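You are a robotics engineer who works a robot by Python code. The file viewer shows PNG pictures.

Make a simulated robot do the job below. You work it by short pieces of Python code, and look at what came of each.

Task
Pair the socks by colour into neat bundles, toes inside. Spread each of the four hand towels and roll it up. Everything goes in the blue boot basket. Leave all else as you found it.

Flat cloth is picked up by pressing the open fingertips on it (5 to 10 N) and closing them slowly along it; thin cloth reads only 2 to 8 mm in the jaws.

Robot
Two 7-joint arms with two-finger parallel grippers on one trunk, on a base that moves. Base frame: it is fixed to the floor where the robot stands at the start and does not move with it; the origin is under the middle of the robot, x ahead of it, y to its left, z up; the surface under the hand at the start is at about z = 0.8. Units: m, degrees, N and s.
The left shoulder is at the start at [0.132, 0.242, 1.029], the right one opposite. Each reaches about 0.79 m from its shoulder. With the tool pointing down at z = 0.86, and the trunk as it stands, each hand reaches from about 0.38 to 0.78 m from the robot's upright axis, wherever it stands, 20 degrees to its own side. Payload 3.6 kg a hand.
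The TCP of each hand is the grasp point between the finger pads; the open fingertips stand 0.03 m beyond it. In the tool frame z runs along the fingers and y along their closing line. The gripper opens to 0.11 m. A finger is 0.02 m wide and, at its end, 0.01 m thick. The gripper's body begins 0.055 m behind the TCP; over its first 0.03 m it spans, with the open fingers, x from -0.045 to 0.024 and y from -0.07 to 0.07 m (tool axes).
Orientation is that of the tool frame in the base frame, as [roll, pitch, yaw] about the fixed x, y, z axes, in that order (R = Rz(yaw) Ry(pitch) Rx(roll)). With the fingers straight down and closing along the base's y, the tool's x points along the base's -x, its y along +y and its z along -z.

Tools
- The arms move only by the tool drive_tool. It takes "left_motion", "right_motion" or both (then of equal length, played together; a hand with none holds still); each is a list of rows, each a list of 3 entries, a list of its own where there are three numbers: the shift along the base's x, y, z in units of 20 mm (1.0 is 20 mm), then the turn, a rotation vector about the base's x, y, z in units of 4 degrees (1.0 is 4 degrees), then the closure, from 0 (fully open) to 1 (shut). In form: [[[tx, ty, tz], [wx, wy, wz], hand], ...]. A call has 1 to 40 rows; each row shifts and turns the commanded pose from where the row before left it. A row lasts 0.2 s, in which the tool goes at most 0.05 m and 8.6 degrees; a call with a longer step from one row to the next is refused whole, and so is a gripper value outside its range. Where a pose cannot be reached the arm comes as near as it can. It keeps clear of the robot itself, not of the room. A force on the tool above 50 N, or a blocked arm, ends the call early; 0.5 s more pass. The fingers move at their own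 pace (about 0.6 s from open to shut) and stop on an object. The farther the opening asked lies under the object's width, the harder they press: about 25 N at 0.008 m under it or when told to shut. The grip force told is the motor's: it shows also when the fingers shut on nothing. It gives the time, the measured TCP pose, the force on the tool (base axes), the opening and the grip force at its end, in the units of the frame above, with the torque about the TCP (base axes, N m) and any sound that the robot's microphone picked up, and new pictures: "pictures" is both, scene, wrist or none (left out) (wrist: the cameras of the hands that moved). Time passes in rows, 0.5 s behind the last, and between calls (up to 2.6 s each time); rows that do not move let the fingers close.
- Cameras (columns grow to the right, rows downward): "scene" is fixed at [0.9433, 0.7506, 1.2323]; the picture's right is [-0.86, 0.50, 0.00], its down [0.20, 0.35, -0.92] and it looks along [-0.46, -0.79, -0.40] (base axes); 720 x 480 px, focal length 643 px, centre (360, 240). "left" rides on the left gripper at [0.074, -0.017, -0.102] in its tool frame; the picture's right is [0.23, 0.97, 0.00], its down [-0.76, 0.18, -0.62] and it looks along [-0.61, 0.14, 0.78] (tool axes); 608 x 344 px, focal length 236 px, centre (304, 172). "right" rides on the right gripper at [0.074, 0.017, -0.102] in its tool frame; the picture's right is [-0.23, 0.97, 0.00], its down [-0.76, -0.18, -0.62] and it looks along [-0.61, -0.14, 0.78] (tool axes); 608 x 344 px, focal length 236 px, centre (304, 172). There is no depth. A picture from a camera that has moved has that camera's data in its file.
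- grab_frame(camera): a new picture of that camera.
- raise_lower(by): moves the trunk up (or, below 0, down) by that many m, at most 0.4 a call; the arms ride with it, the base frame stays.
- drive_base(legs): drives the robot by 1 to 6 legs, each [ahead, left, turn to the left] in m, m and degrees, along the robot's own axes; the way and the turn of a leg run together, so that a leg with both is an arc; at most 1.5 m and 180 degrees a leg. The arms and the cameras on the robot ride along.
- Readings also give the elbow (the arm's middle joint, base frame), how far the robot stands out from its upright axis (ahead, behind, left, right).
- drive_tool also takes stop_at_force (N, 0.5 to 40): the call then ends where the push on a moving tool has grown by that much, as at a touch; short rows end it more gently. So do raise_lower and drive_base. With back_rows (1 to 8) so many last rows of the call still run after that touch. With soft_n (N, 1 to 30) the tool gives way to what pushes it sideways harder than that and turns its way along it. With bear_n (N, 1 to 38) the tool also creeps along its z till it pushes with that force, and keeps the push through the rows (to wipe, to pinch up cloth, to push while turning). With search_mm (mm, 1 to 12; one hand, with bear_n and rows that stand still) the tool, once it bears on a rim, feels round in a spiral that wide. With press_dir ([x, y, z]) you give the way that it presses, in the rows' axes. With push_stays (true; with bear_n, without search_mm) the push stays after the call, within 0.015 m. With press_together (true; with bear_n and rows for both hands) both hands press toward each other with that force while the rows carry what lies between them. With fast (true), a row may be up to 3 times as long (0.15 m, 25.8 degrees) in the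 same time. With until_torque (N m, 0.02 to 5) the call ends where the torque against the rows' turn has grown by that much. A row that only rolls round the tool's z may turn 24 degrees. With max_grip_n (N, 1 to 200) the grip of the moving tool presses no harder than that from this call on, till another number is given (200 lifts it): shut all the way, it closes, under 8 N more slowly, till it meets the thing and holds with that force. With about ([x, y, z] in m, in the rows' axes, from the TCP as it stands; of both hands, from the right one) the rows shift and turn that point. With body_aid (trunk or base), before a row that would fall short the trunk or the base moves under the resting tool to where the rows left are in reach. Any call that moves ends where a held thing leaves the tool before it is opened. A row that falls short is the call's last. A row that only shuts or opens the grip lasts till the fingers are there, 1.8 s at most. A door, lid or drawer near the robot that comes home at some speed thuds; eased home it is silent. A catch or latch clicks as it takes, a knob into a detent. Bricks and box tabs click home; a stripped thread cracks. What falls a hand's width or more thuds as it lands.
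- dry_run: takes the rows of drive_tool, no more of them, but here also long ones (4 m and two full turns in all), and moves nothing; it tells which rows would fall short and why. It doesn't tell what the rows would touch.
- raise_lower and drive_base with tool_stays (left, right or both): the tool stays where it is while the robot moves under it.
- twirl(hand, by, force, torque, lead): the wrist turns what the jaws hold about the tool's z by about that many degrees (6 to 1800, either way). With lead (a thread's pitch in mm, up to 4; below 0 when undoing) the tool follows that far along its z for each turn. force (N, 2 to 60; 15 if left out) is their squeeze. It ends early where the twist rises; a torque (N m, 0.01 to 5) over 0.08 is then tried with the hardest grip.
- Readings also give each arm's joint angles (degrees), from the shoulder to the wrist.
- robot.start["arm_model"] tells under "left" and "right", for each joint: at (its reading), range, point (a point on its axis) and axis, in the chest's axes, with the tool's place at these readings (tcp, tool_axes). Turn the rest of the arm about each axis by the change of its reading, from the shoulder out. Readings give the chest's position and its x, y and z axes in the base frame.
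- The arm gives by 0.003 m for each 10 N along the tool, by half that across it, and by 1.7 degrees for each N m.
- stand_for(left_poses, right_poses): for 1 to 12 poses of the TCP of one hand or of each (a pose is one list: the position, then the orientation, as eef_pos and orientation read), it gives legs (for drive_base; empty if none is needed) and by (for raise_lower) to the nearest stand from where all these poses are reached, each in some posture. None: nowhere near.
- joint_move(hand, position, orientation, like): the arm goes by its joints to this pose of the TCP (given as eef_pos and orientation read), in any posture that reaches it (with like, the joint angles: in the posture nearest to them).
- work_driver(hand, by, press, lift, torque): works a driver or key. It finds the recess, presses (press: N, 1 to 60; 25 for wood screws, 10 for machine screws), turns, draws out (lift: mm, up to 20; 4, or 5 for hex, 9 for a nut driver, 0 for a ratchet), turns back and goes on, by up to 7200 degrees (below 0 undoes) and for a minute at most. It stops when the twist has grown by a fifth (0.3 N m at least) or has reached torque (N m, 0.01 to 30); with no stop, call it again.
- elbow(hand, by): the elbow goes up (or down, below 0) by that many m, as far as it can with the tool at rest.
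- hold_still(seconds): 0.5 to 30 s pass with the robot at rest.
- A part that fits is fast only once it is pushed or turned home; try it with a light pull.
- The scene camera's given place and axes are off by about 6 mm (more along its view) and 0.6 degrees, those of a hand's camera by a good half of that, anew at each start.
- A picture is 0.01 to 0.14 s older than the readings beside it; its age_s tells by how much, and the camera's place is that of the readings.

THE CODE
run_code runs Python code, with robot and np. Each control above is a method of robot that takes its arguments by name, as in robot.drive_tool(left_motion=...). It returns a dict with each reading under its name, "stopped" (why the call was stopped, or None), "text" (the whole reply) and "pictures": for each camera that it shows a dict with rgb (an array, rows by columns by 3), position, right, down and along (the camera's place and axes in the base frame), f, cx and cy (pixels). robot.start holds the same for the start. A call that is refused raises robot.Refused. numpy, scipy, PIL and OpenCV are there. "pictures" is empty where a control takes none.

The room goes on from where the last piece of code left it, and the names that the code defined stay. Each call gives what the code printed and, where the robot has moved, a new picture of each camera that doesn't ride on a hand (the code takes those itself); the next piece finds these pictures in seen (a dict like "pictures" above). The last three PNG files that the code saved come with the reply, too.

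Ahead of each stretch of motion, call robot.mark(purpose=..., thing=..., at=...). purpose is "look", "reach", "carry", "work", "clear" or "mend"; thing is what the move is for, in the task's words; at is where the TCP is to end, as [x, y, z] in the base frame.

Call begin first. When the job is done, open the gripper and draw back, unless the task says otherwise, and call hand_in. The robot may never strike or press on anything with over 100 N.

Request:
begin()

```text
The code runs in /workdir/runs/start0.
clock: 0.0
left_eef_pos: [0.4825, 0.3081, 0.9948]
left_orientation: [179.6, 0.1, -179.9]
left_wrist_force: [0.0, 0.0, 0.0]
left_torque: [0.0, 0.0, 0.0]
left_finger_gap: 0.11
left_grip_force: 0.0
left_joint angles: [150.5, 60.6, -112.4, 111.1, 154.2, -119.9, 88.8]
left_elbow: [0.2708, 0.5, 1.1391]
right_eef_pos: [0.4436, -0.1602, 1.0407]
right_orientation: [-180.0, 0.2, -179.9]
right_wrist_force: [0.0, 0.0, 0.0]
right_torque: [0.0, 0.0, 0.0]
right_finger_gap: 0.11
right_grip_force: 0.0
right_joint angles: [143.5, 41.2, -92.3, 113.3, -99.5, 121.8, -148.0]
right_elbow: [0.341, -0.4251, 1.1741]
trunk travel left (down, up): [-0.148, 0.615]
robot x, y, heading: [-0.0002, -0.0004, 0.2]
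stands out: [0.53, 0.27, 0.58, 0.49]
chest position: [0.114, 0.0001, 1.0348]
chest axes: [[0.9489, 0.0, -0.3156], [0.0, 1.0, -0.0001], [0.3156, 0.0001, 0.9489]]
at 0 s; pictures: scene
```

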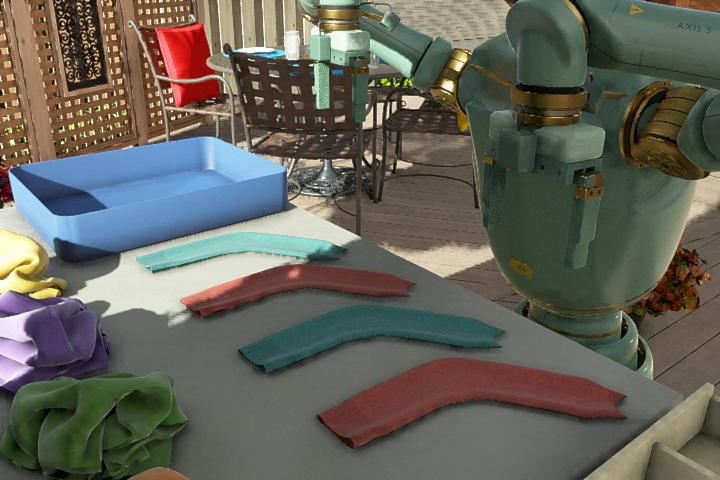

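```python
from PIL import Image
import json
print(robot.start.keys())
P={}
for c in ['scene','left','right']:
    r=robot.grab_frame(camera=c)
    p=r['pictures'][c]; P[c]=p
    print(c,{k:v for k,v in p.items() if k!='rgb'})
    im=Image.fromarray(p['rgb']); im=im.resize((im.width*2,im.height*2),Image.LANCZOS); im.save(f'{c}0.png')
print(robot.start['arm_model'])
print(robot.start['text'])
```

```text
dict_keys(['stopped', 'text', 'clock', 'left_eef_pos', 'left_orientation', 'left_wrist_force', 'left_torque', 'left_finger_gap', 'left_grip_force', 'left_joint angles', 'left_elbow', 'right_eef_pos', 'right_orientation', 'right_wrist_force', 'right_torque', 'right_finger_gap', 'right_grip_force', 'right_joint angles', 'right_elbow', 'trunk travel left (down, up)', 'robot x, y, heading', 'stands out', 'chest position', 'chest axes', 'pictures', 'arm_model'])
scene {'position': array([0.9433, 0.7506, 1.2323]), 'right': array([-0.8648,  0.5021,  0.    ]), 'down': array([ 0.2018,  0.3476, -0.9157]), 'along': array([-0.4597, -0.7919, -0.4019]), 'f': 642.9, 'cx': 360.0, 'cy': 240.0, 'age_s': 0.119}
left {'position': array([0.4083, 0.2907, 1.0962]), 'right': array([-0.2288,  0.9735,  0.0066]), 'down': array([0.7615, 0.1747, 0.6242]), 'along': array([ 0.6065,  0.1478, -0.7812]), 'f': 236.1, 'cx': 304.0, 'cy': 172.0, 'age_s': 0.123}
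right {'position': array([ 0.3695, -0.142 ,  1.1428]), 'right': array([ 2.257e-01,  9.742e-01, -1.000e-04]), 'down': array([ 0.7618, -0.1764,  0.6233]), 'along': array([ 0.6073, -0.1409, -0.782 ]), 'f': 236.1, 'cx': 304.0, 'cy': 172.0, 'age_s': 0.126}
{'left': {'at': [150.46, 60.57, -112.44, 111.11, 154.21, -119.89, 88.83], 'range': [[-66.0, 170.0], [-23.0, 147.0], [-147.0, 147.0], [2.0, 144.0], [-164.0, 164.0], [-164.0, 164.0], [-172.0, 172.0]], 'point': [[0.0192, 0.1736, 0.0001], [0.0192, 0.2416, 0.0001], [0.0419, 0.3232, 0.0402], [0.116, 0.5001, 0.1485], [0.1848, 0.4511, 0.1954], [0.3009, 0.3067, 0.2589], [0.3184, 0.3071, 0.2068]], 'axis': [[0.0, -1.0, -0.0001], [-0.8704, 0.0, 0.4924], [-0.2419, -0.8709, -0.4277], [0.6408, 0.1876, -0.7445], [-0.5926, 0.7374, -0.3242], [-0.9799, -0.0219, 0.1984], [-0.3184, -0.0066, 0.9479]], 'slides': [False, False, False, False, False, False, False], 'tcp': [0.3614, 0.3079, 0.0788], 'tool_axes': [[-0.948, -0.001, -0.3184], [-0.0031, 1.0, 0.006], [0.3184, 0.0066, -0.9479]]}, 'right': {'at': [143.47, 41.18, -92.33, 113.3, -99.46, 121.79, -147.99], 'range': [[-66.0, 170.0], [-23.0, 147.0], [-147.0, 147.0], [2.0, 144.0], [-164.0, 164.0], [-164.0, 164.0], [-172.0, 172.0]], 'point': [[0.0193, -0.1737, 0.0001], [0.0193, -0.2418, 0.0001], [0.0612, -0.3034, 0.0567], [0.1713, -0.4253, 0.2036], [0.2077, -0.3466, 0.2463], [0.2493, -0.1603, 0.2902], [0.2668, -0.1603, 0.2381]], 'axis': [[0.0, -1.0, -0.0001], [0.8039, 0.0001, -0.5947], [0.4477, -0.6584, 0.605], [-0.7873, 0.0306, 0.6158], [0.2123, 0.9511, 0.2242], [-0.2762, 0.7338, -0.6206], [0.3188, 0.0, -0.9478]], 'slides': [False, False, False, False, False, False, False], 'tcp': [0.3099, -0.1603, 0.1101], 'tool_axes': [[-0.9478, -0.0009, -0.3188], [-0.0008, 1.0, -0.0003], [0.3188, 0.0, -0.9478]]}}
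clock: 0.0
left_eef_pos: [0.4825, 0.3081, 0.9948]
left_orientation: [179.6, 0.1, -179.9]
left_wrist_force: [0.0, 0.0, 0.0]
left_torque: [0.0, 0.0, 0.0]
left_finger_gap: 0.11
left_grip_force: 0.0
left_joint angles: [150.5, 60.6, -112.4, 111.1, 154.2, -119.9, 88.8]
left_elbow: [0.2708, 0.5, 1.1391]
right_eef_pos: [0.4436, -0.1602, 1.0407]
right_orientation: [-180.0, 0.2, -179.9]
right_wrist_force: [0.0, 0.0, 0.0]
right_torque: [0.0, 0.0, 0.0]
right_finger_gap: 0.11
right_grip_force: 0.0
right_joint angles: [143.5, 41.2, -92.3, 113.3, -99.5, 121.8, -148.0]
right_elbow: [0.341, -0.4251, 1.1741]
trunk travel left (down, up): [-0.148, 0.615]
robot x, y, heading: [-0.0002, -0.0004, 0.2]
stands out: [0.53, 0.27, 0.58, 0.49]
chest position: [0.114, 0.0001, 1.0348]
chest axes: [[0.9489, 0.0, -0.3156], [0.0, 1.0, -0.0001], [0.3156, 0.0001, 0.9489]]
at 0 s; pictures: scene0.png, left0.png, right0.png
```

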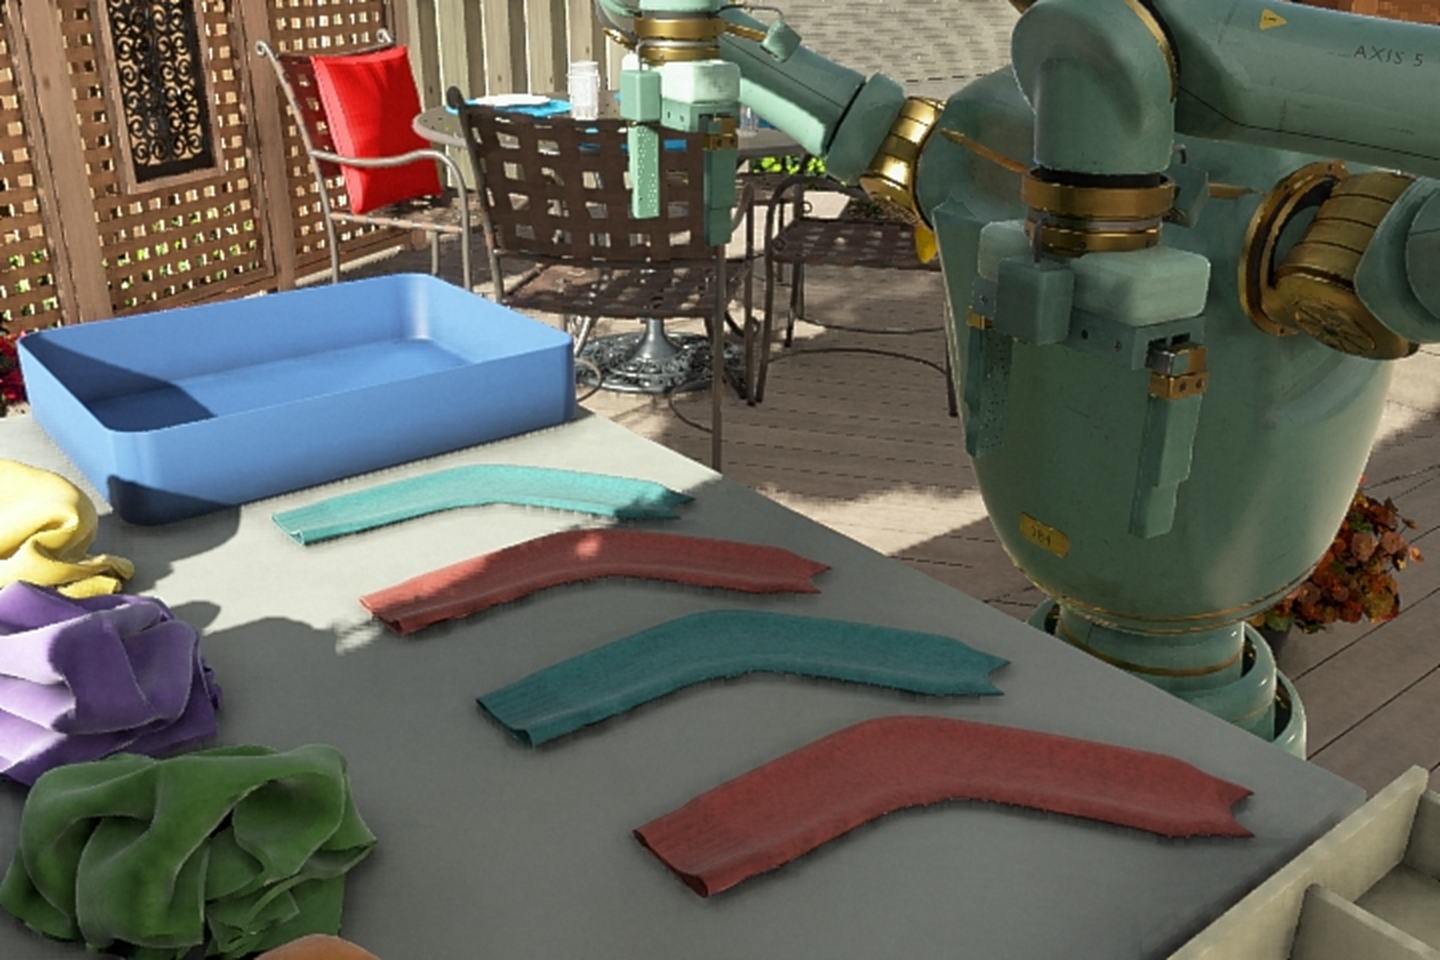

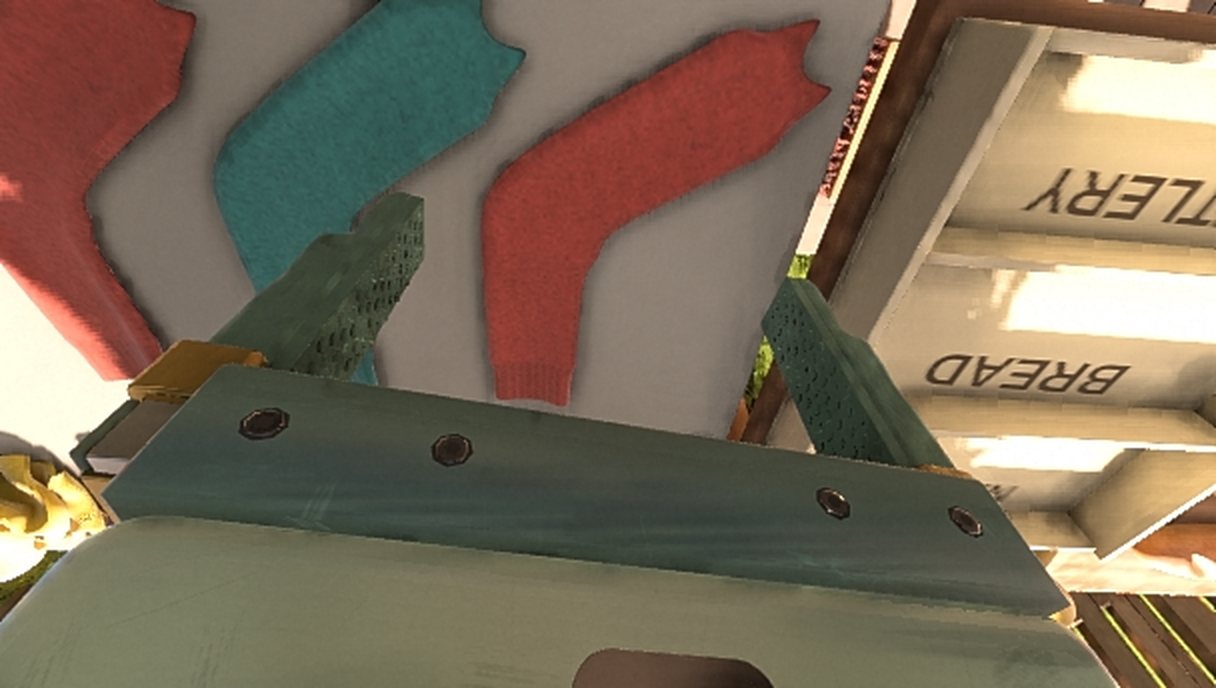

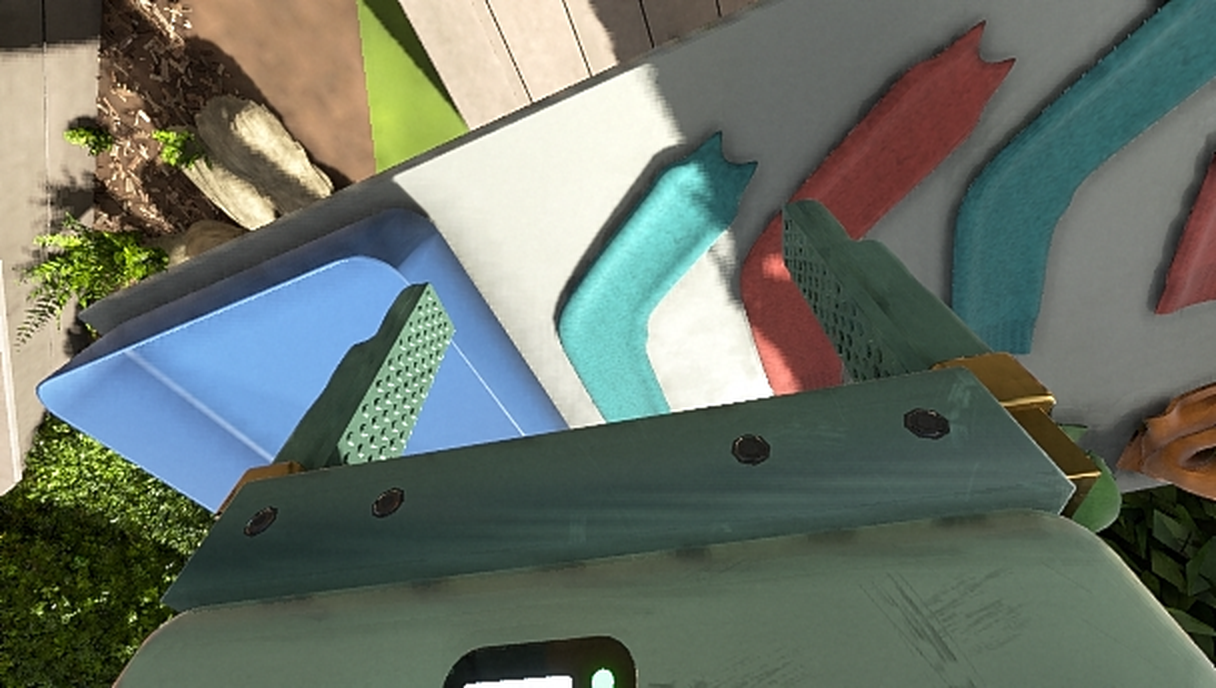

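```python
import cv2
from scipy.spatial.transform import Rotation as Rot
def ray(p,u,v):
    return np.array(p['along'])+np.array(p['right'])*(u-p['cx'])/p['f']+np.array(p['down'])*(v-p['cy'])/p['f']
def px2w(p,u,v,z=0.8):
    d=ray(p,u,v); o=np.array(p['position']); return o+d*(z-o[2])/d[2]
def w2px(p,X):
    X=np.asarray(X,float)-np.array(p['position'])
    a=X@np.array(p['along'])
    return np.stack([p['cx']+p['f']*(X@np.array(p['right']))/a, p['cy']+p['f']*(X@np.array(p['down']))/a],-1),a
def tri(obs):
    A=np.zeros((3,3));b=np.zeros(3)
    for p,u,v in obs:
        d=ray(p,u,v);d/=np.linalg.norm(d);M=np.eye(3)-np.outer(d,d);A+=M;b+=M@np.array(p['position'])
    X=np.linalg.solve(A,b)
    res=[np.linalg.norm(np.cross(X-p['position'],ray(p,u,v)/np.linalg.norm(ray(p,u,v)))) for p,u,v in obs]
    return X,res
def top(p,z=0.8,xr=(0.2,1.1),yr=(-0.8,0.8),s=900,grid=0.1,name=None):
    # image up=+x, left=+y
    H=int(round((xr[1]-xr[0])*s));W=int(round((yr[1]-yr[0])*s))
    yy=yr[1]-np.arange(W)/s; xx=xr[1]-np.arange(H)/s
    X=np.stack(list(np.meshgrid(xx,yy,indexing='ij'))+[np.full((H,W),z)],-1)
    uv,a=w2px(p,X); uv[a<0.01]=-10
    im=cv2.remap(np.ascontiguousarray(p['rgb']),uv[...,0].astype('f4')-0.5,uv[...,1].astype('f4')-0.5,cv2.INTER_CUBIC)
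    if grid:
        ov=im.copy()
        for x in np.arange(np.ceil(xr[0]/grid-1e-6)*grid,xr[1],grid):
            r=int(round((xr[1]-x)*s)); cv2.line(ov,(0,r),(W,r),(255,255,0),1)
        for y in np.arange(np.ceil(yr[0]/grid-1e-6)*grid,yr[1],grid):
            c=int(round((yr[1]-y)*s)); cv2.line(ov,(c,0),(c,H),(255,255,0),1)
        im=cv2.addWeighted(im,0.7,ov,0.3,0)
        for x in np.arange(np.ceil(xr[0]/grid-1e-6)*grid,xr[1],grid):
            r=int(round((xr[1]-x)*s)); cv2.putText(im,f'{x:.2f}',(2,r-2),0,0.45,(255,255,0),1,cv2.LINE_AA)
        for y in np.arange(np.ceil(yr[0]/grid-1e-6)*grid,yr[1],grid):
            c=int(round((yr[1]-y)*s)); cv2.putText(im,f'{y:.2f}',(c+2,12),0,0.45,(255,255,0),1,cv2.LINE_AA)
    if name: Image.fromarray(im).save(name)
    return im
for c in P: top(P[c],name=f'top_{c}.png')
S,L,R=P['scene'],P['left'],P['right']
print(tri([(S,1253/2,793/2),(L,819/2,19/2)]))
print(tri([(S,1253/2,836/2),(L,831/2,90/2)]))
print(tri([(S,635/2,833/2),(L,497/2,399/2)]))
print(tri([(S,704/2,897/2),(L,569/2,405/2)]))
print(tri([(S,831/2,568/2),(R,984/2,20/2)]))
print(tri([(S,819/2,593/2),(R,1016/2,60/2)]))
print(tri([(S,696/2,499/2),(R,719/2,130/2)]))
print(tri([(S,680/2,518/2),(R,757/2,162/2)]))
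print(tri([(S,533/2,747/2),(R,1031/2,352/2)]))
```

```text
(array([0.40487553, 0.40363737, 0.79668757]), [np.float64(0.002219982296563336), np.float64(0.0022199822965633356)])
(array([0.43370878, 0.42723922, 0.79606621]), [np.float64(0.002266067788194502), np.float64(0.0022660677881945145)])
(array([0.71541409, 0.26746348, 0.80263318]), [np.float64(0.002474019991949014), np.float64(0.0024740199919489588)])
(array([0.70865429, 0.32906996, 0.80403429]), [np.float64(0.0012948772228204507), np.float64(0.0012948772228204846)])
(array([0.44940432, 0.07156662, 0.79606071]), [np.float64(0.0050957417367693564), np.float64(0.005095741736769458)])
(array([0.47723169, 0.09738082, 0.79505001]), [np.float64(0.005281532420828316), np.float64(0.005281532420828283)])
(array([ 0.47562661, -0.08836327,  0.79318909]), [np.float64(0.0030185037428452697), np.float64(0.003018503742845245)])
(array([ 0.50405582, -0.06329877,  0.79287995]), [np.float64(0.0031492563187504644), np.float64(0.0031492563187503504)])
(array([0.73154606, 0.17787244, 0.8039889 ]), [np.float64(0.0007964219470687054), np.float64(0.0007964219470687781)])
at 0 s; pictures: top_scene.png, top_left.png, top_right.png
```

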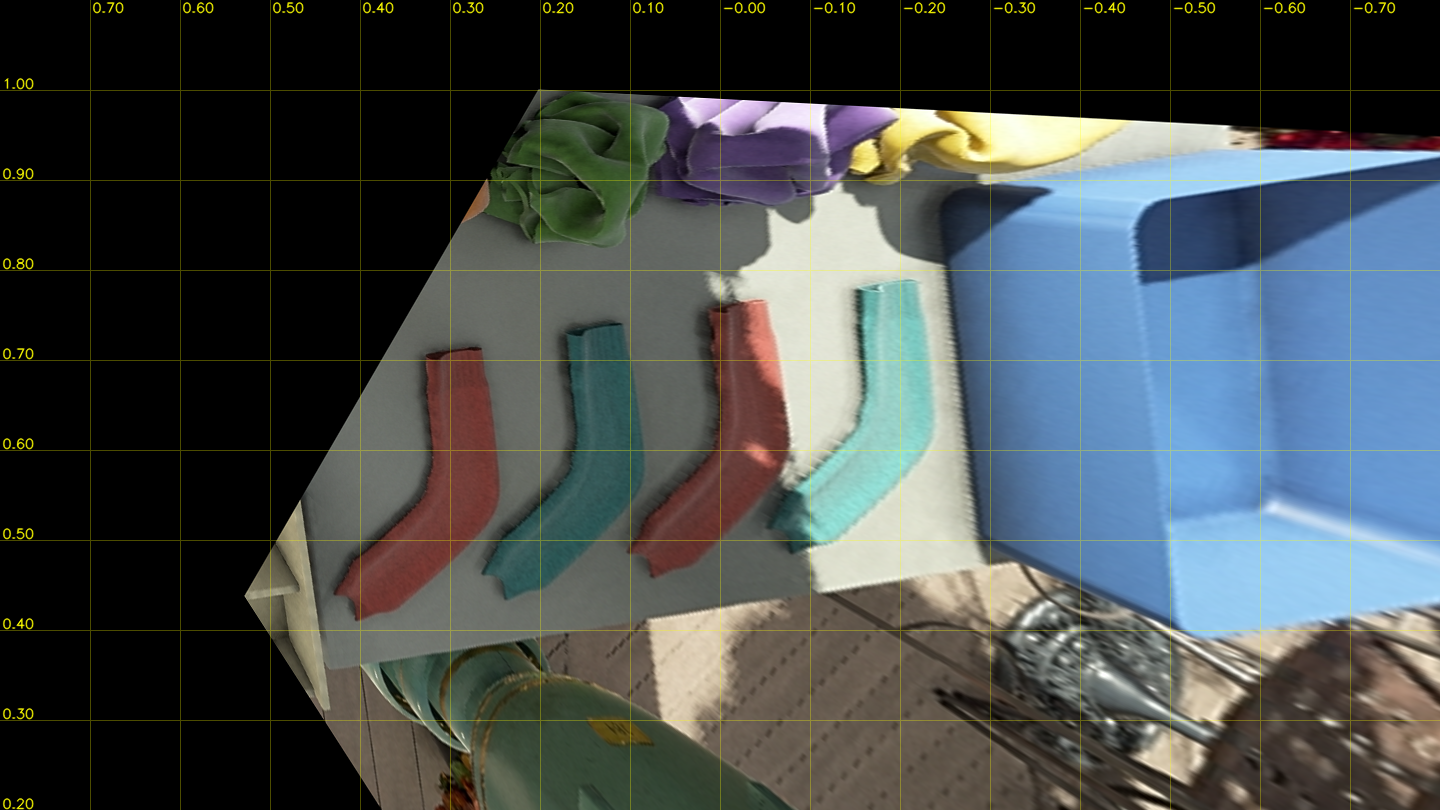

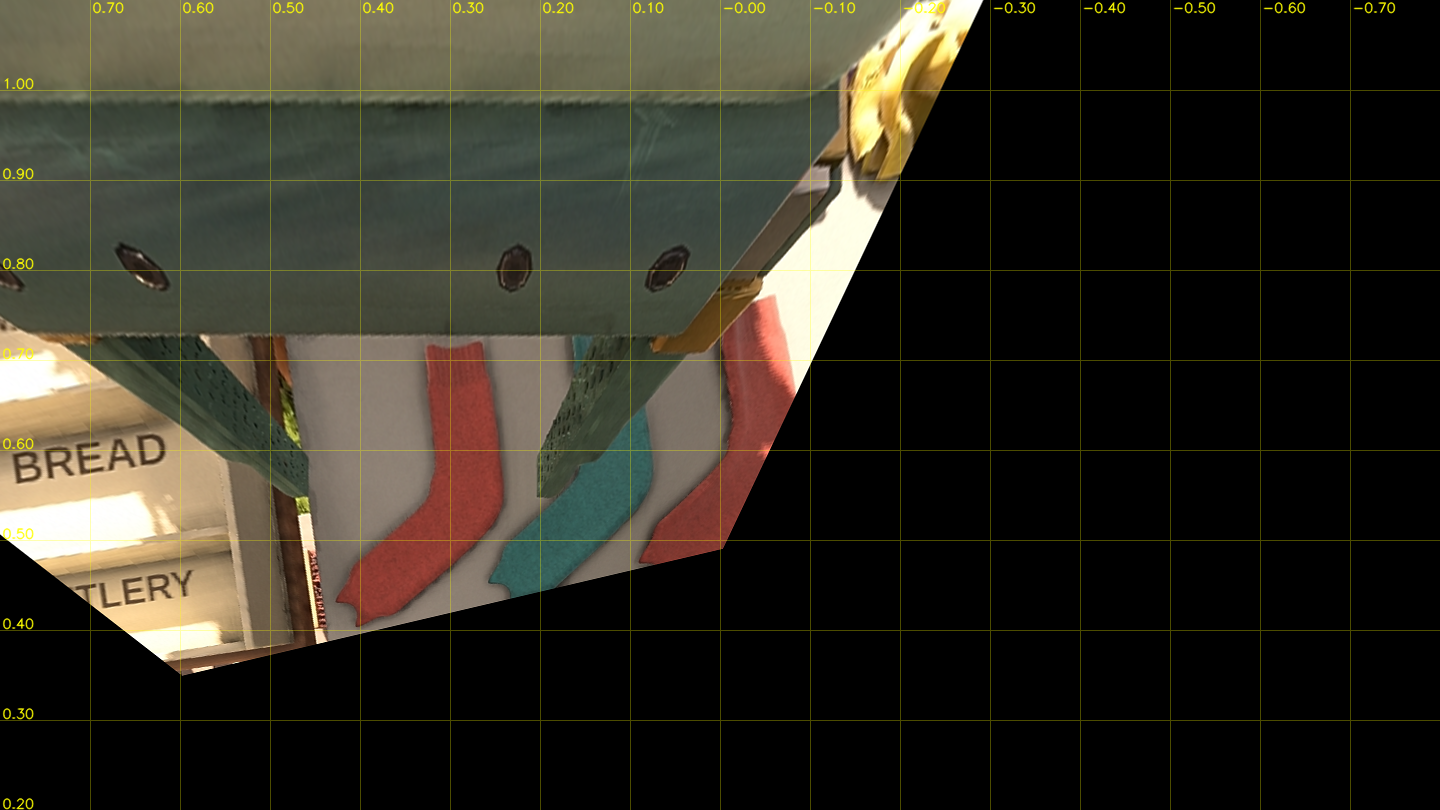

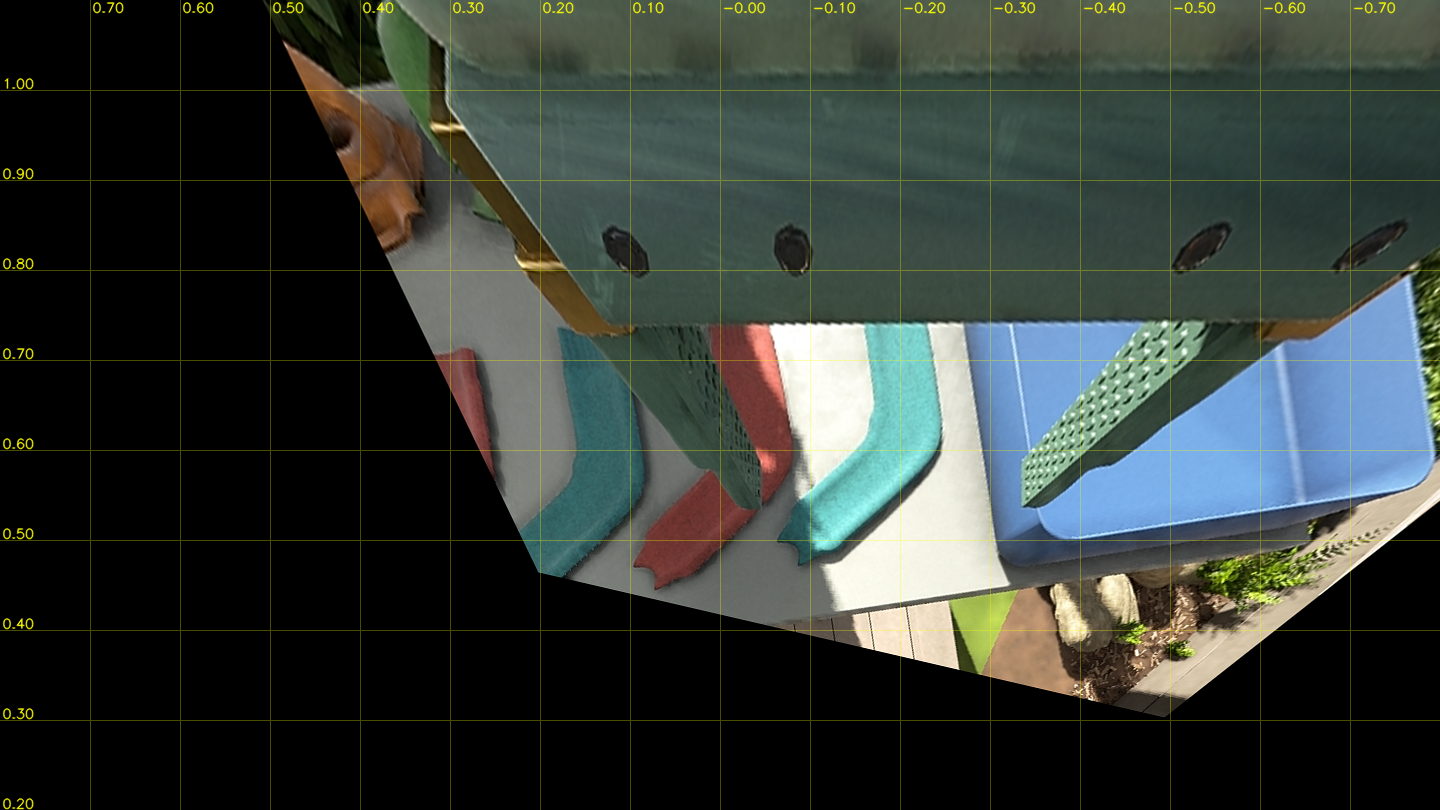

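```python
import time
# basket corners
print('rim near-left',tri([(S,572/2,337/2),(R,385/2,262/2)]))
for nm,(u,v) in dict(a=(572,337),b=(120,432),c=(20,340),d=(415,274)).items():
    print(nm,[px2w(S,u/2,v/2,z).round(3) for z in (0.88,0.89,0.90)])
print('bottom',px2w(S,135/2,524/2),px2w(S,572/2,420/2))
print('R rim',[ (px2w(R,40/2,388/2,z).round(3),px2w(R,370/2,257/2,z).round(3)) for z in (0.88,0.89,0.9)])
print('edge',px2w(S,1365/2,795/2),px2w(S,720/2,473/2),px2w(S,585/2,405/2),px2w(R,80/2,315/2),px2w(R,780/2,0))
for x in (0.42,0.6,0.8,0.9,0.95):
    print(x,robot.stand_for(left_poses=[[x,0.15,0.83,180,0,180]]))
im=Image.fromarray(S['rgb']).crop((0,110,360,480)).resize((1440,1480),Image.LANCZOS); im.save('a.png')
top(S,xr=(0.38,0.82),yr=(-0.3,0.46),s=2000,grid=0.05,name='b.png');
```

```text
rim near-left (array([ 0.4827734 , -0.31686636,  0.87106851]), [np.float64(0.0009044377110915754), np.float64(0.0009044377110916336)])
a [array([ 0.494, -0.292,  0.88 ]), array([ 0.507, -0.263,  0.89 ]), array([ 0.52 , -0.233,  0.9  ])]
b [array([ 0.882, -0.245,  0.88 ]), array([ 0.884, -0.217,  0.89 ]), array([ 0.886, -0.188,  0.9  ])]
c [array([ 0.931, -0.535,  0.88 ]), array([ 0.931, -0.499,  0.89 ]), array([ 0.931, -0.462,  0.9  ])]
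d [array([ 0.547, -0.584,  0.88 ]), array([ 0.558, -0.546,  0.89 ]), array([ 0.57 , -0.508,  0.9  ])]
bottom [ 0.88409144 -0.25566855  0.8       ] [ 0.49847638 -0.29162039  0.8       ]
R rim [(array([ 0.517, -0.625,  0.88 ]), array([ 0.473, -0.318,  0.88 ])), (array([ 0.512, -0.606,  0.89 ]), array([ 0.469, -0.311,  0.89 ])), (array([ 0.506, -0.588,  0.9  ]), array([ 0.465, -0.304,  0.9  ]))]
edge [0.36061856 0.43659175 0.8       ] [ 0.44142097 -0.11395932  0.8       ] [ 0.47107416 -0.32230132  0.8       ] [ 0.49829255 -0.65165926  0.8       ] [ 0.40680984 -0.04702789  0.8       ]
0.42 {'stopped': None, 'text': 'legs: []\nby: 0.0', 'legs': [], 'by': 0.0, 'pictures': {}}
0.6 {'stopped': None, 'text': 'legs: []\nby: 0.0', 'legs': [], 'by': 0.0, 'pictures': {}}
0.8 {'stopped': None, 'text': 'legs: [[0.15, 0.0, 0.0], [0.0, 0.0, -15.0]]\nby: 0.0', 'legs': [[0.15, 0.0, 0.0], [0.0, 0.0, -15.0]], 'by': 0.0, 'pictures': {}}
0.9 {'stopped': None, 'text': 'legs: [[0.3, 0.0, 0.0], [0.0, 0.0, -15.0]]\nby: 0.1', 'legs': [[0.3, 0.0, 0.0], [0.0, 0.0, -15.0]], 'by': 0.1, 'pictures': {}}
0.95 {'stopped': None, 'text': 'legs: [[0.3, 0.0, 0.0], [0.0, 0.0, -30.0]]\nby: 0.1', 'legs': [[0.3, 0.0, 0.0], [0.0, 0.0, -30.0]], 'by': 0.1, 'pictures': {}}
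at 0 s; pictures: scene, a.png, b.png
```

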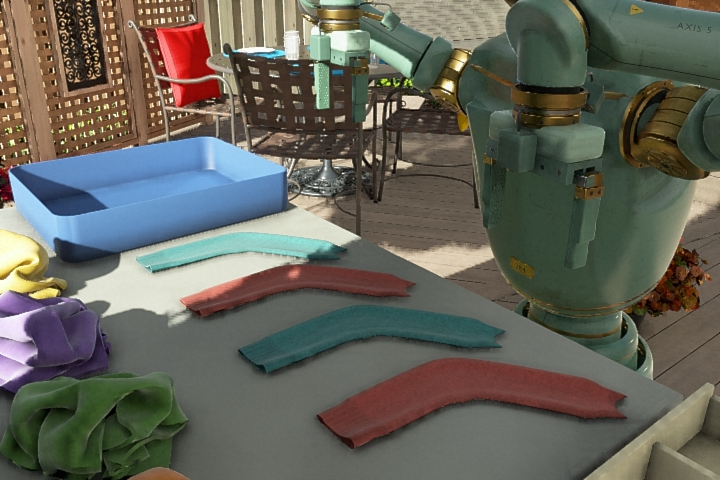

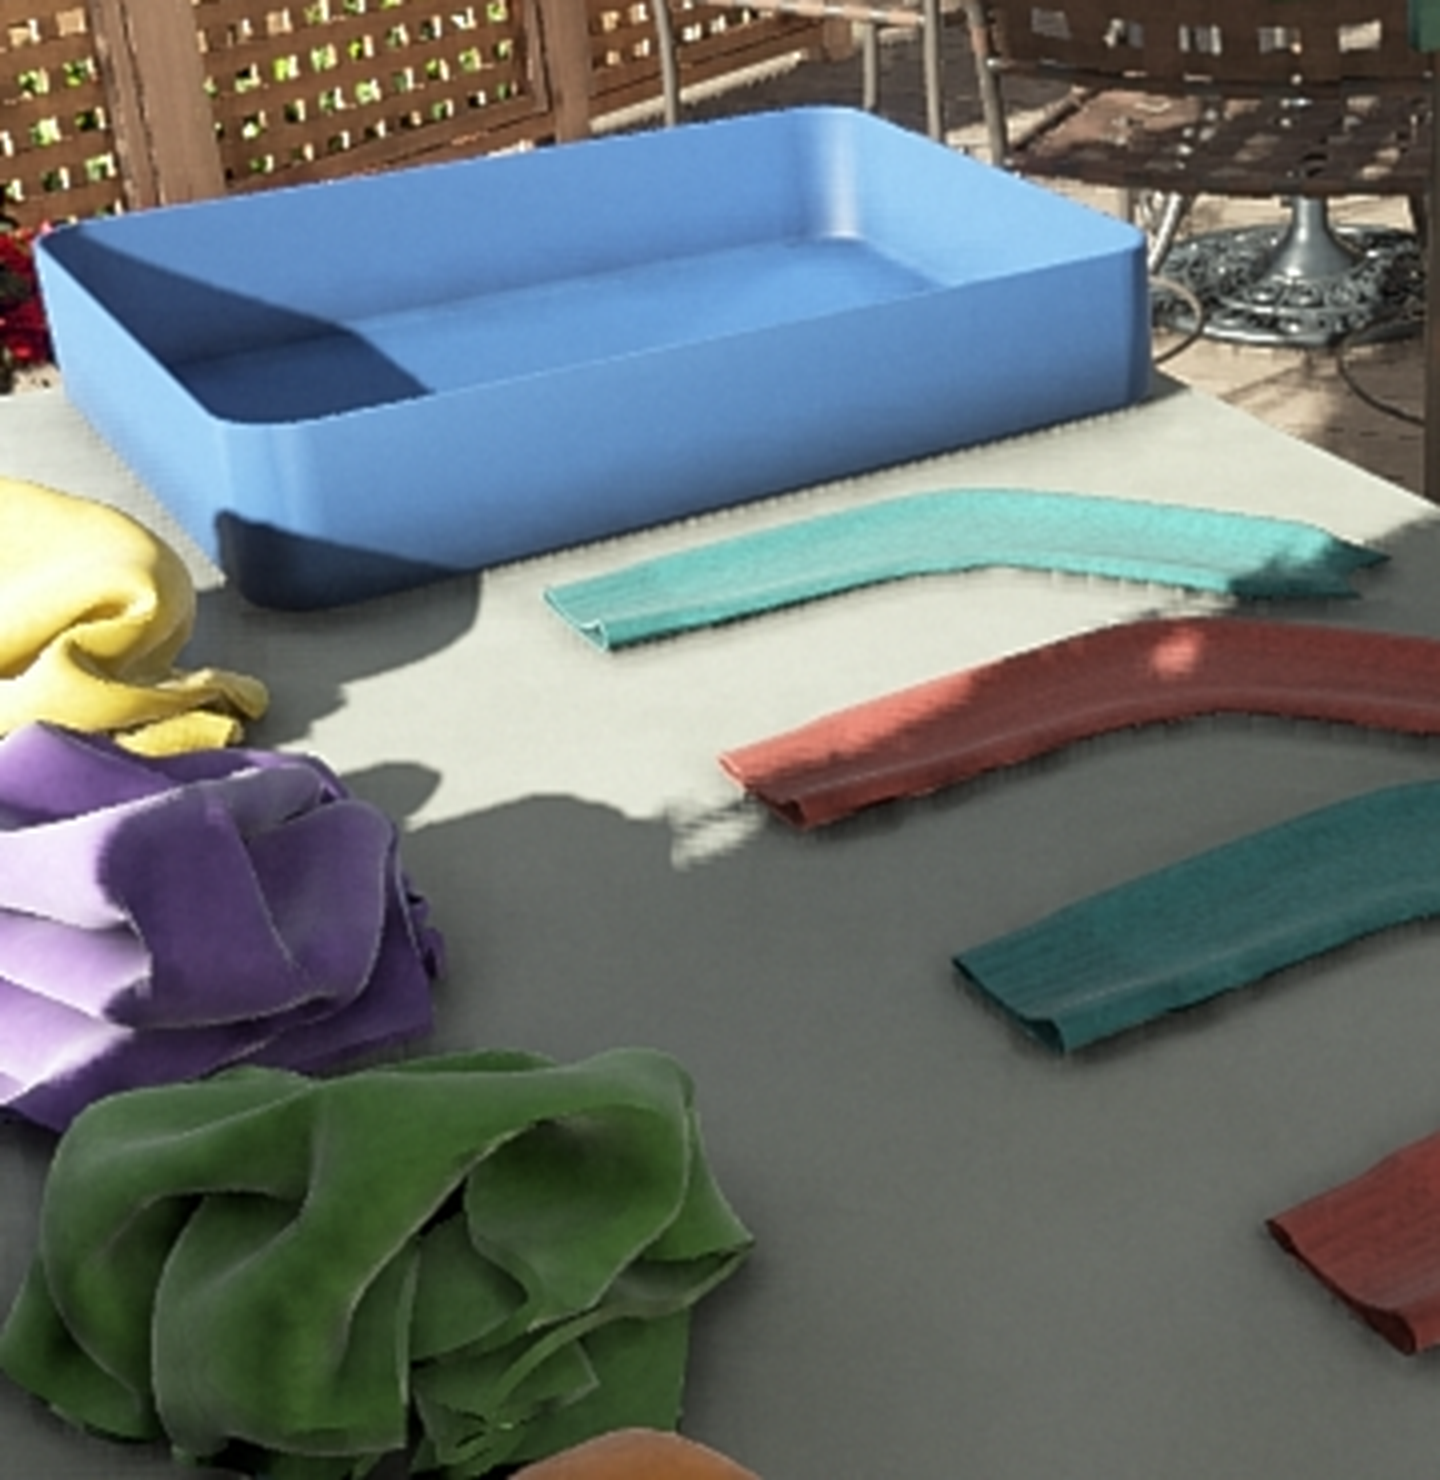

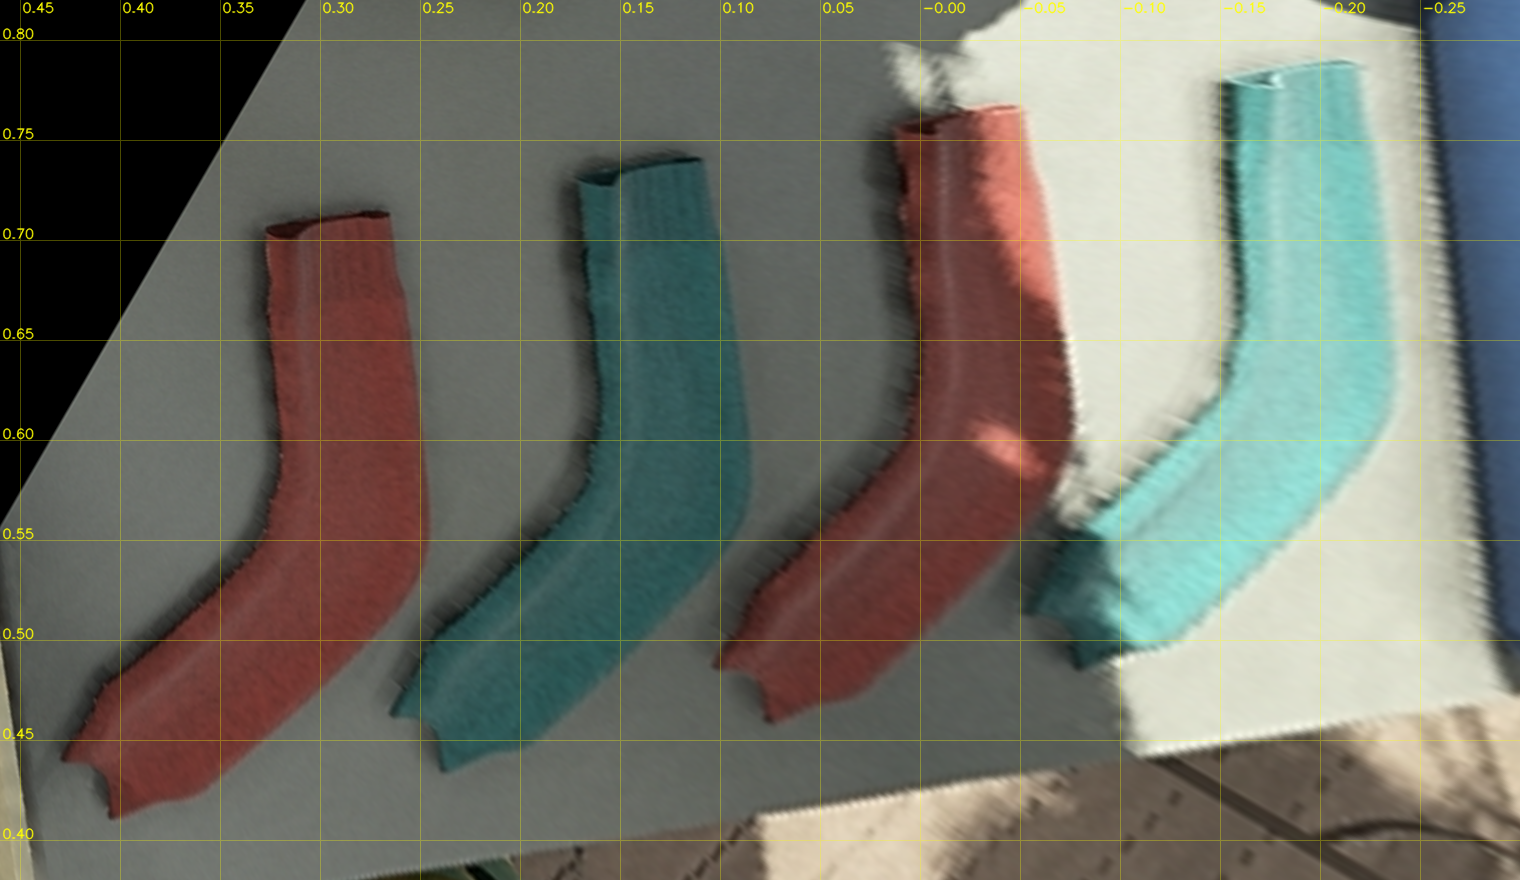

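```python
lib=r'''
import numpy as np, cv2, time
from PIL import Image
from scipy.spatial.transform import Rotation as Rot, Slerp
from scipy.optimize import least_squares
AM=robot.start['arm_model']
ST={'r':robot.start}
def upd(r):
    if 'left_eef_pos' in r: ST['r']=r
    return r
def pose(h):
    r=ST['r']; return np.array(r[h+'_eef_pos'],float),Rot.from_euler('xyz',r[h+'_orientation'],degrees=True)
def fk_chest(h,q,full=False):
    m=AM[h]; Rm=np.eye(3); t=np.zeros(3); pts=[]
    for i in range(7):
        a=np.array(m['axis'][i]);a/=np.linalg.norm(a);p=np.array(m['point'][i])
        pts.append(Rm@p+t)
        Ri=Rot.from_rotvec(a*np.radians(q[i]-m['at'][i])).as_matrix()
        t=Rm@(p-Ri@p)+t; Rm=Rm@Ri
    X=Rm@np.array(m['tcp'])+t; A=Rm@np.array(m['tool_axes']).T
    return (X,A,np.array(pts)) if full else (X,A)
def chest():
    r=ST['r']; return np.array(r['chest position']),np.array(r['chest axes']).T
def fk(h,q,ch=None):
    c,C=ch or chest(); X,A,pts=fk_chest(h,q,True); return c+C@X,C@A,c+pts@C.T
def ik(h,p,R,q0=None,ch=None,w=0.0005):
    q0=np.array(q0 if q0 is not None else ST['r'][h+'_joint angles'],float)
    rg=np.array(AM[h]['range']); Rt=R.as_matrix()
    def f(q):
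        X,A,_=fk(h,q,ch)
        return np.r_[(X-p),0.2*Rot.from_matrix(A@Rt.T).as_rotvec(),w*np.radians(q-q0)]
    s=least_squares(f,np.clip(q0,rg[:,0]+2.1,rg[:,1]-2.1),bounds=(rg[:,0]+2,rg[:,1]-2),x_scale=57.)
    return s.x,np.linalg.norm(s.fun[:6])
R0=Rot.from_matrix(np.diag([-1.,1,-1]))
def Rz(a): return Rot.from_euler('z',a,degrees=True)
def Ry(a): return Rot.from_euler('y',a,degrees=True)
def Rx(a): return Rot.from_euler('x',a,degrees=True)
def rows_from(seq,p0,R0_):
    out=[];p=p0;R=R0_
    for q,Q,g in seq:
        out.append([list(map(float,(np.array(q)-p)/0.02)),list(map(float,np.degrees((Q*R.inv()).as_rotvec())/4)),float(np.clip(g,0,1))]);p=np.array(q);R=Q
    return out
GR={'left':0.0,'right':0.0}
def G(gap): return float(np.clip(1-gap/0.11,0,1))
def slerp(A,B,t): return Rot.from_rotvec((B*A.inv()).as_rotvec()*t)*A
def plan(wps,v=0.04,w=8.0):
    # wps: {hand:[(p,R,g[,n]),...]} equal length; None entries keep the value
    cur={h:(*pose(h),GR[h]) for h in wps}; seq={h:[] for h in wps}
    N=len(next(iter(wps.values())))
    for k in range(N):
        n=1;tg={}
        for h in wps:
            wp=wps[h][k] or (None,None,None); p0,Ra,g0=cur[h]
            p=p0 if wp[0] is None else np.array(wp[0],float); R=Ra if wp[1] is None else wp[1]; g=g0 if wp[2] is None else wp[2]
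            tg[h]=(p,R,g)
            n=max(n,int(np.ceil(np.linalg.norm(p-p0)/v-1e-9)),int(np.ceil(np.degrees((R*Ra.inv()).magnitude())/w-1e-9)),wp[3] if len(wp)>3 else 1)
        for h in wps:
            p0,Ra,g0=cur[h];p,R,g=tg[h]
            for i in range(1,n+1):
                t=i/n; seq[h].append((p0+(p-p0)*t,slerp(Ra,R,t),g0+(g-g0)*t))
            cur[h]=tg[h]
    return seq
def brief(r,hs=('left','right')):
    s=f"t={r.get('clock')} stopped={r.get('stopped')}"
    for h in hs:
        if h+'_eef_pos' in r: s+=f"\n {h}: {r[h+'_eef_pos']} {r[h+'_orientation']} F={r[h+'_wrist_force']} gap={r[h+'_finger_gap']} gf={r[h+'_grip_force']} q={r[h+'_joint angles']}"
    std=('clock','left_','right_','trunk tr','robot x','stands out','chest')
    ex=[l for l in r['text'].split('\n') if not l.startswith(std)]
    if ex: s+='\n '+' | '.join(ex)
    print(s)
def run(seq,dry=False,quiet=False,**kw):
    rows={h:rows_from(seq[h],*pose(h)) for h in seq}
    n=len(next(iter(rows.values())))
    if dry:
        if n>40:
            k=int(np.ceil(n/40)); idx=list(range(n-1,-1,-k))[::-1]
            rows={h:rows_from([seq[h][i] for i in idx],*pose(h)) for h in seq}
        r=robot.dry_run(**{h+'_motion':rows[h] for h in rows}); print('DRY',n,r['text']); return r
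    nch=int(np.ceil(n/40)); ed=np.linspace(0,n,nch+1).round().astype(int)
    for a,b in zip(ed[:-1],ed[1:]):
        rows={h:rows_from(seq[h][a:b],*pose(h)) for h in seq}
        r=upd(robot.drive_tool(**{h+'_motion':rows[h] for h in rows},**kw))
        for h in seq: GR[h]=float(np.clip(seq[h][b-1][2],0,1))
        if r['stopped']: break
    if not quiet or r['stopped']: brief(r,tuple(seq))
    return r
def mv(left=None,right=None,v=0.04,w=8.0,**kw):
    wps={h:x for h,x in (('left',left),('right',right)) if x is not None}
    return run(plan(wps,v,w),**kw)
HIST=[]
def grab(c):
    p=robot.grab_frame(camera=c)['pictures'][c]; p['cam']=c
    p['poses']={h:pose(h) for h in ('left','right')}; p['gaps']={h:ST['r'][h+'_finger_gap'] for h in ('left','right')}
    HIST.append(p); return p
def show(p,name,k=2,box=None):
    im=Image.fromarray(p['rgb'])
    if box: im=im.crop(box)
    im.resize((int(im.width*k),int(im.height*k)),Image.LANCZOS).save(name)
def zoom(p,X,name,half=(120,80),k=6):
    uv,_=w2px(p,X); u,v=int(uv[0]),int(uv[1]); box=(u-half[0],v-half[1],u+half[0],v+half[1]); show(p,name,k,box); print('zoom box',box,'k',k)
'''
open('lib.py','w').write(lib); exec(lib)
for h in ('left','right'):
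    X,A,pts=fk(h,ST['r'][h+'_joint angles']); print(X,pose(h)[0],pts.round(3))
    print(np.linalg.norm(pts[3]-pts[1]),np.linalg.norm(pts[5]-pts[3]),np.linalg.norm(X-pts[5]))
for x in (0.35,0.4,0.45,0.5,0.6,0.7,0.75,0.8):
    print(x,[round(ik('left',np.array([x,y,0.83]),R0)[1],3) for y in (-0.2,-0.1,0,0.1,0.2,0.3,0.4)])
```

```text
[0.4818934  0.30811807 0.99592097] [0.4825 0.3081 0.9948] [[0.132 0.174 1.029]
 [0.132 0.242 1.029]
 [0.166 0.323 1.06 ]
 [0.271 0.5   1.139]
 [0.351 0.451 1.162]
 [0.481 0.307 1.186]
 [0.481 0.307 1.131]]
0.3133966760884504 0.28944418066510247 0.18999533807765334
[ 0.44290717 -0.16026538  1.04179817] [ 0.4436 -0.1602  1.0407] [[ 0.132 -0.174  1.029]
 [ 0.132 -0.242  1.029]
 [ 0.19  -0.303  1.069]
 [ 0.341 -0.425  1.174]
 [ 0.389 -0.347  1.203]
 [ 0.442 -0.16   1.232]
 [ 0.442 -0.16   1.177]]
0.3133485254910233 0.28950008234565744 0.19002341044960833
0.35 [np.float64(0.014), np.float64(0.0), np.float64(0.0), np.float64(0.0), np.float64(0.022), np.float64(0.019), np.float64(0.0)]
0.4 [np.float64(0.01), np.float64(0.0), np.float64(0.0), np.float64(0.0), np.float64(0.0), np.float64(0.0), np.float64(0.0)]
0.45 [np.float64(0.011), np.float64(0.0), np.float64(0.0), np.float64(0.0), np.float64(0.0), np.float64(0.0), np.float64(0.0)]
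0.5 [np.float64(0.018), np.float64(0.0), np.float64(0.0), np.float64(0.0), np.float64(0.0), np.float64(0.0), np.float64(0.0)]
0.6 [np.float64(0.048), np.float64(0.0), np.float64(0.0), np.float64(0.0), np.float64(0.0), np.float64(0.0), np.float64(0.0)]
0.7 [np.float64(0.093), np.float64(0.045), np.float64(0.01), np.float64(0.0), np.float64(0.0), np.float64(0.0), np.float64(0.0)]
0.75 [np.float64(0.12), np.float64(0.076), np.float64(0.044), np.float64(0.023), np.float64(0.012), np.float64(0.013), np.float64(0.025)]
0.8 [np.float64(0.149), np.float64(0.108), np.float64(0.078), np.float64(0.058), np.float64(0.048), np.float64(0.049), np.float64(0.061)]
at 0 s; pictures: none, as the robot has not moved
```

```python
TH=8.6
def T(u,v,z=0.0):
    c,s=np.cos(np.radians(TH)),np.sin(np.radians(TH)); return np.array([u*c-v*s,u*s+v*c,z])
def U(X):
    X=np.asarray(X,float); c,s=np.cos(np.radians(TH)),np.sin(np.radians(TH)); o=X.copy(); o[...,0]=X[...,0]*c+X[...,1]*s; o[...,1]=-X[...,0]*s+X[...,1]*c; return o
for c in P: P[c]['cam']=c; P[c]['poses']={h:pose(h) for h in ('left','right')}; P[c]['gaps']={'left':0.11,'right':0.11}; HIST.append(P[c])
def base_to(u,v,hd=TH,**kw):
    x,y,h=ST['r']['robot x, y, heading']; d=T(u,v)[:2]-np.array([x,y]); dh=hd-h
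    a=np.radians(h+dh/2); loc=np.array([[np.cos(a),np.sin(a)],[-np.sin(a),np.cos(a)]])@d
    r=upd(robot.drive_base(legs=[[float(loc[0]),float(loc[1]),float(dh)]],**kw)); brief(r); b=r['robot x, y, heading']; print('base',b,U([b[0],b[1],0]),r['stands out'],r['chest position']); return r
robot.mark(purpose='reach',thing='red sock',at=[0.67,0.29,0.99])
t0=time.time(); r=base_to(0.07,0.15); print(time.time()-t0)
for c in ['scene','left','right']:
    P[c]=grab(c)
show(P['left'],'a.png'); show(P['right'],'b.png')
```

```text
t=2.0 stopped=None
 left: [0.4799, 0.5358, 0.9946] [179.6, 0.1, -171.5] F=[-0.1, 0.0, -0.1] gap=0.11 gf=0.0 q=[150.4, 60.5, -112.4, 111.1, 154.2, -119.9, 88.8]
 right: [0.5105, 0.067, 1.0409] [180.0, 0.1, -171.5] F=[0.0, 0.0, 0.1] gap=0.11 gf=0.1 q=[143.4, 41.2, -92.4, 113.3, -99.5, 121.8, -148.0]
base [0.0461, 0.1598, 8.8] [0.06947742 0.15110969 0.        ] [0.53, 0.32, 0.58, 0.49] [0.1609, 0.1772, 1.0348]
2.3045427799224854
at 2 s; pictures: scene, a.png, b.png
```

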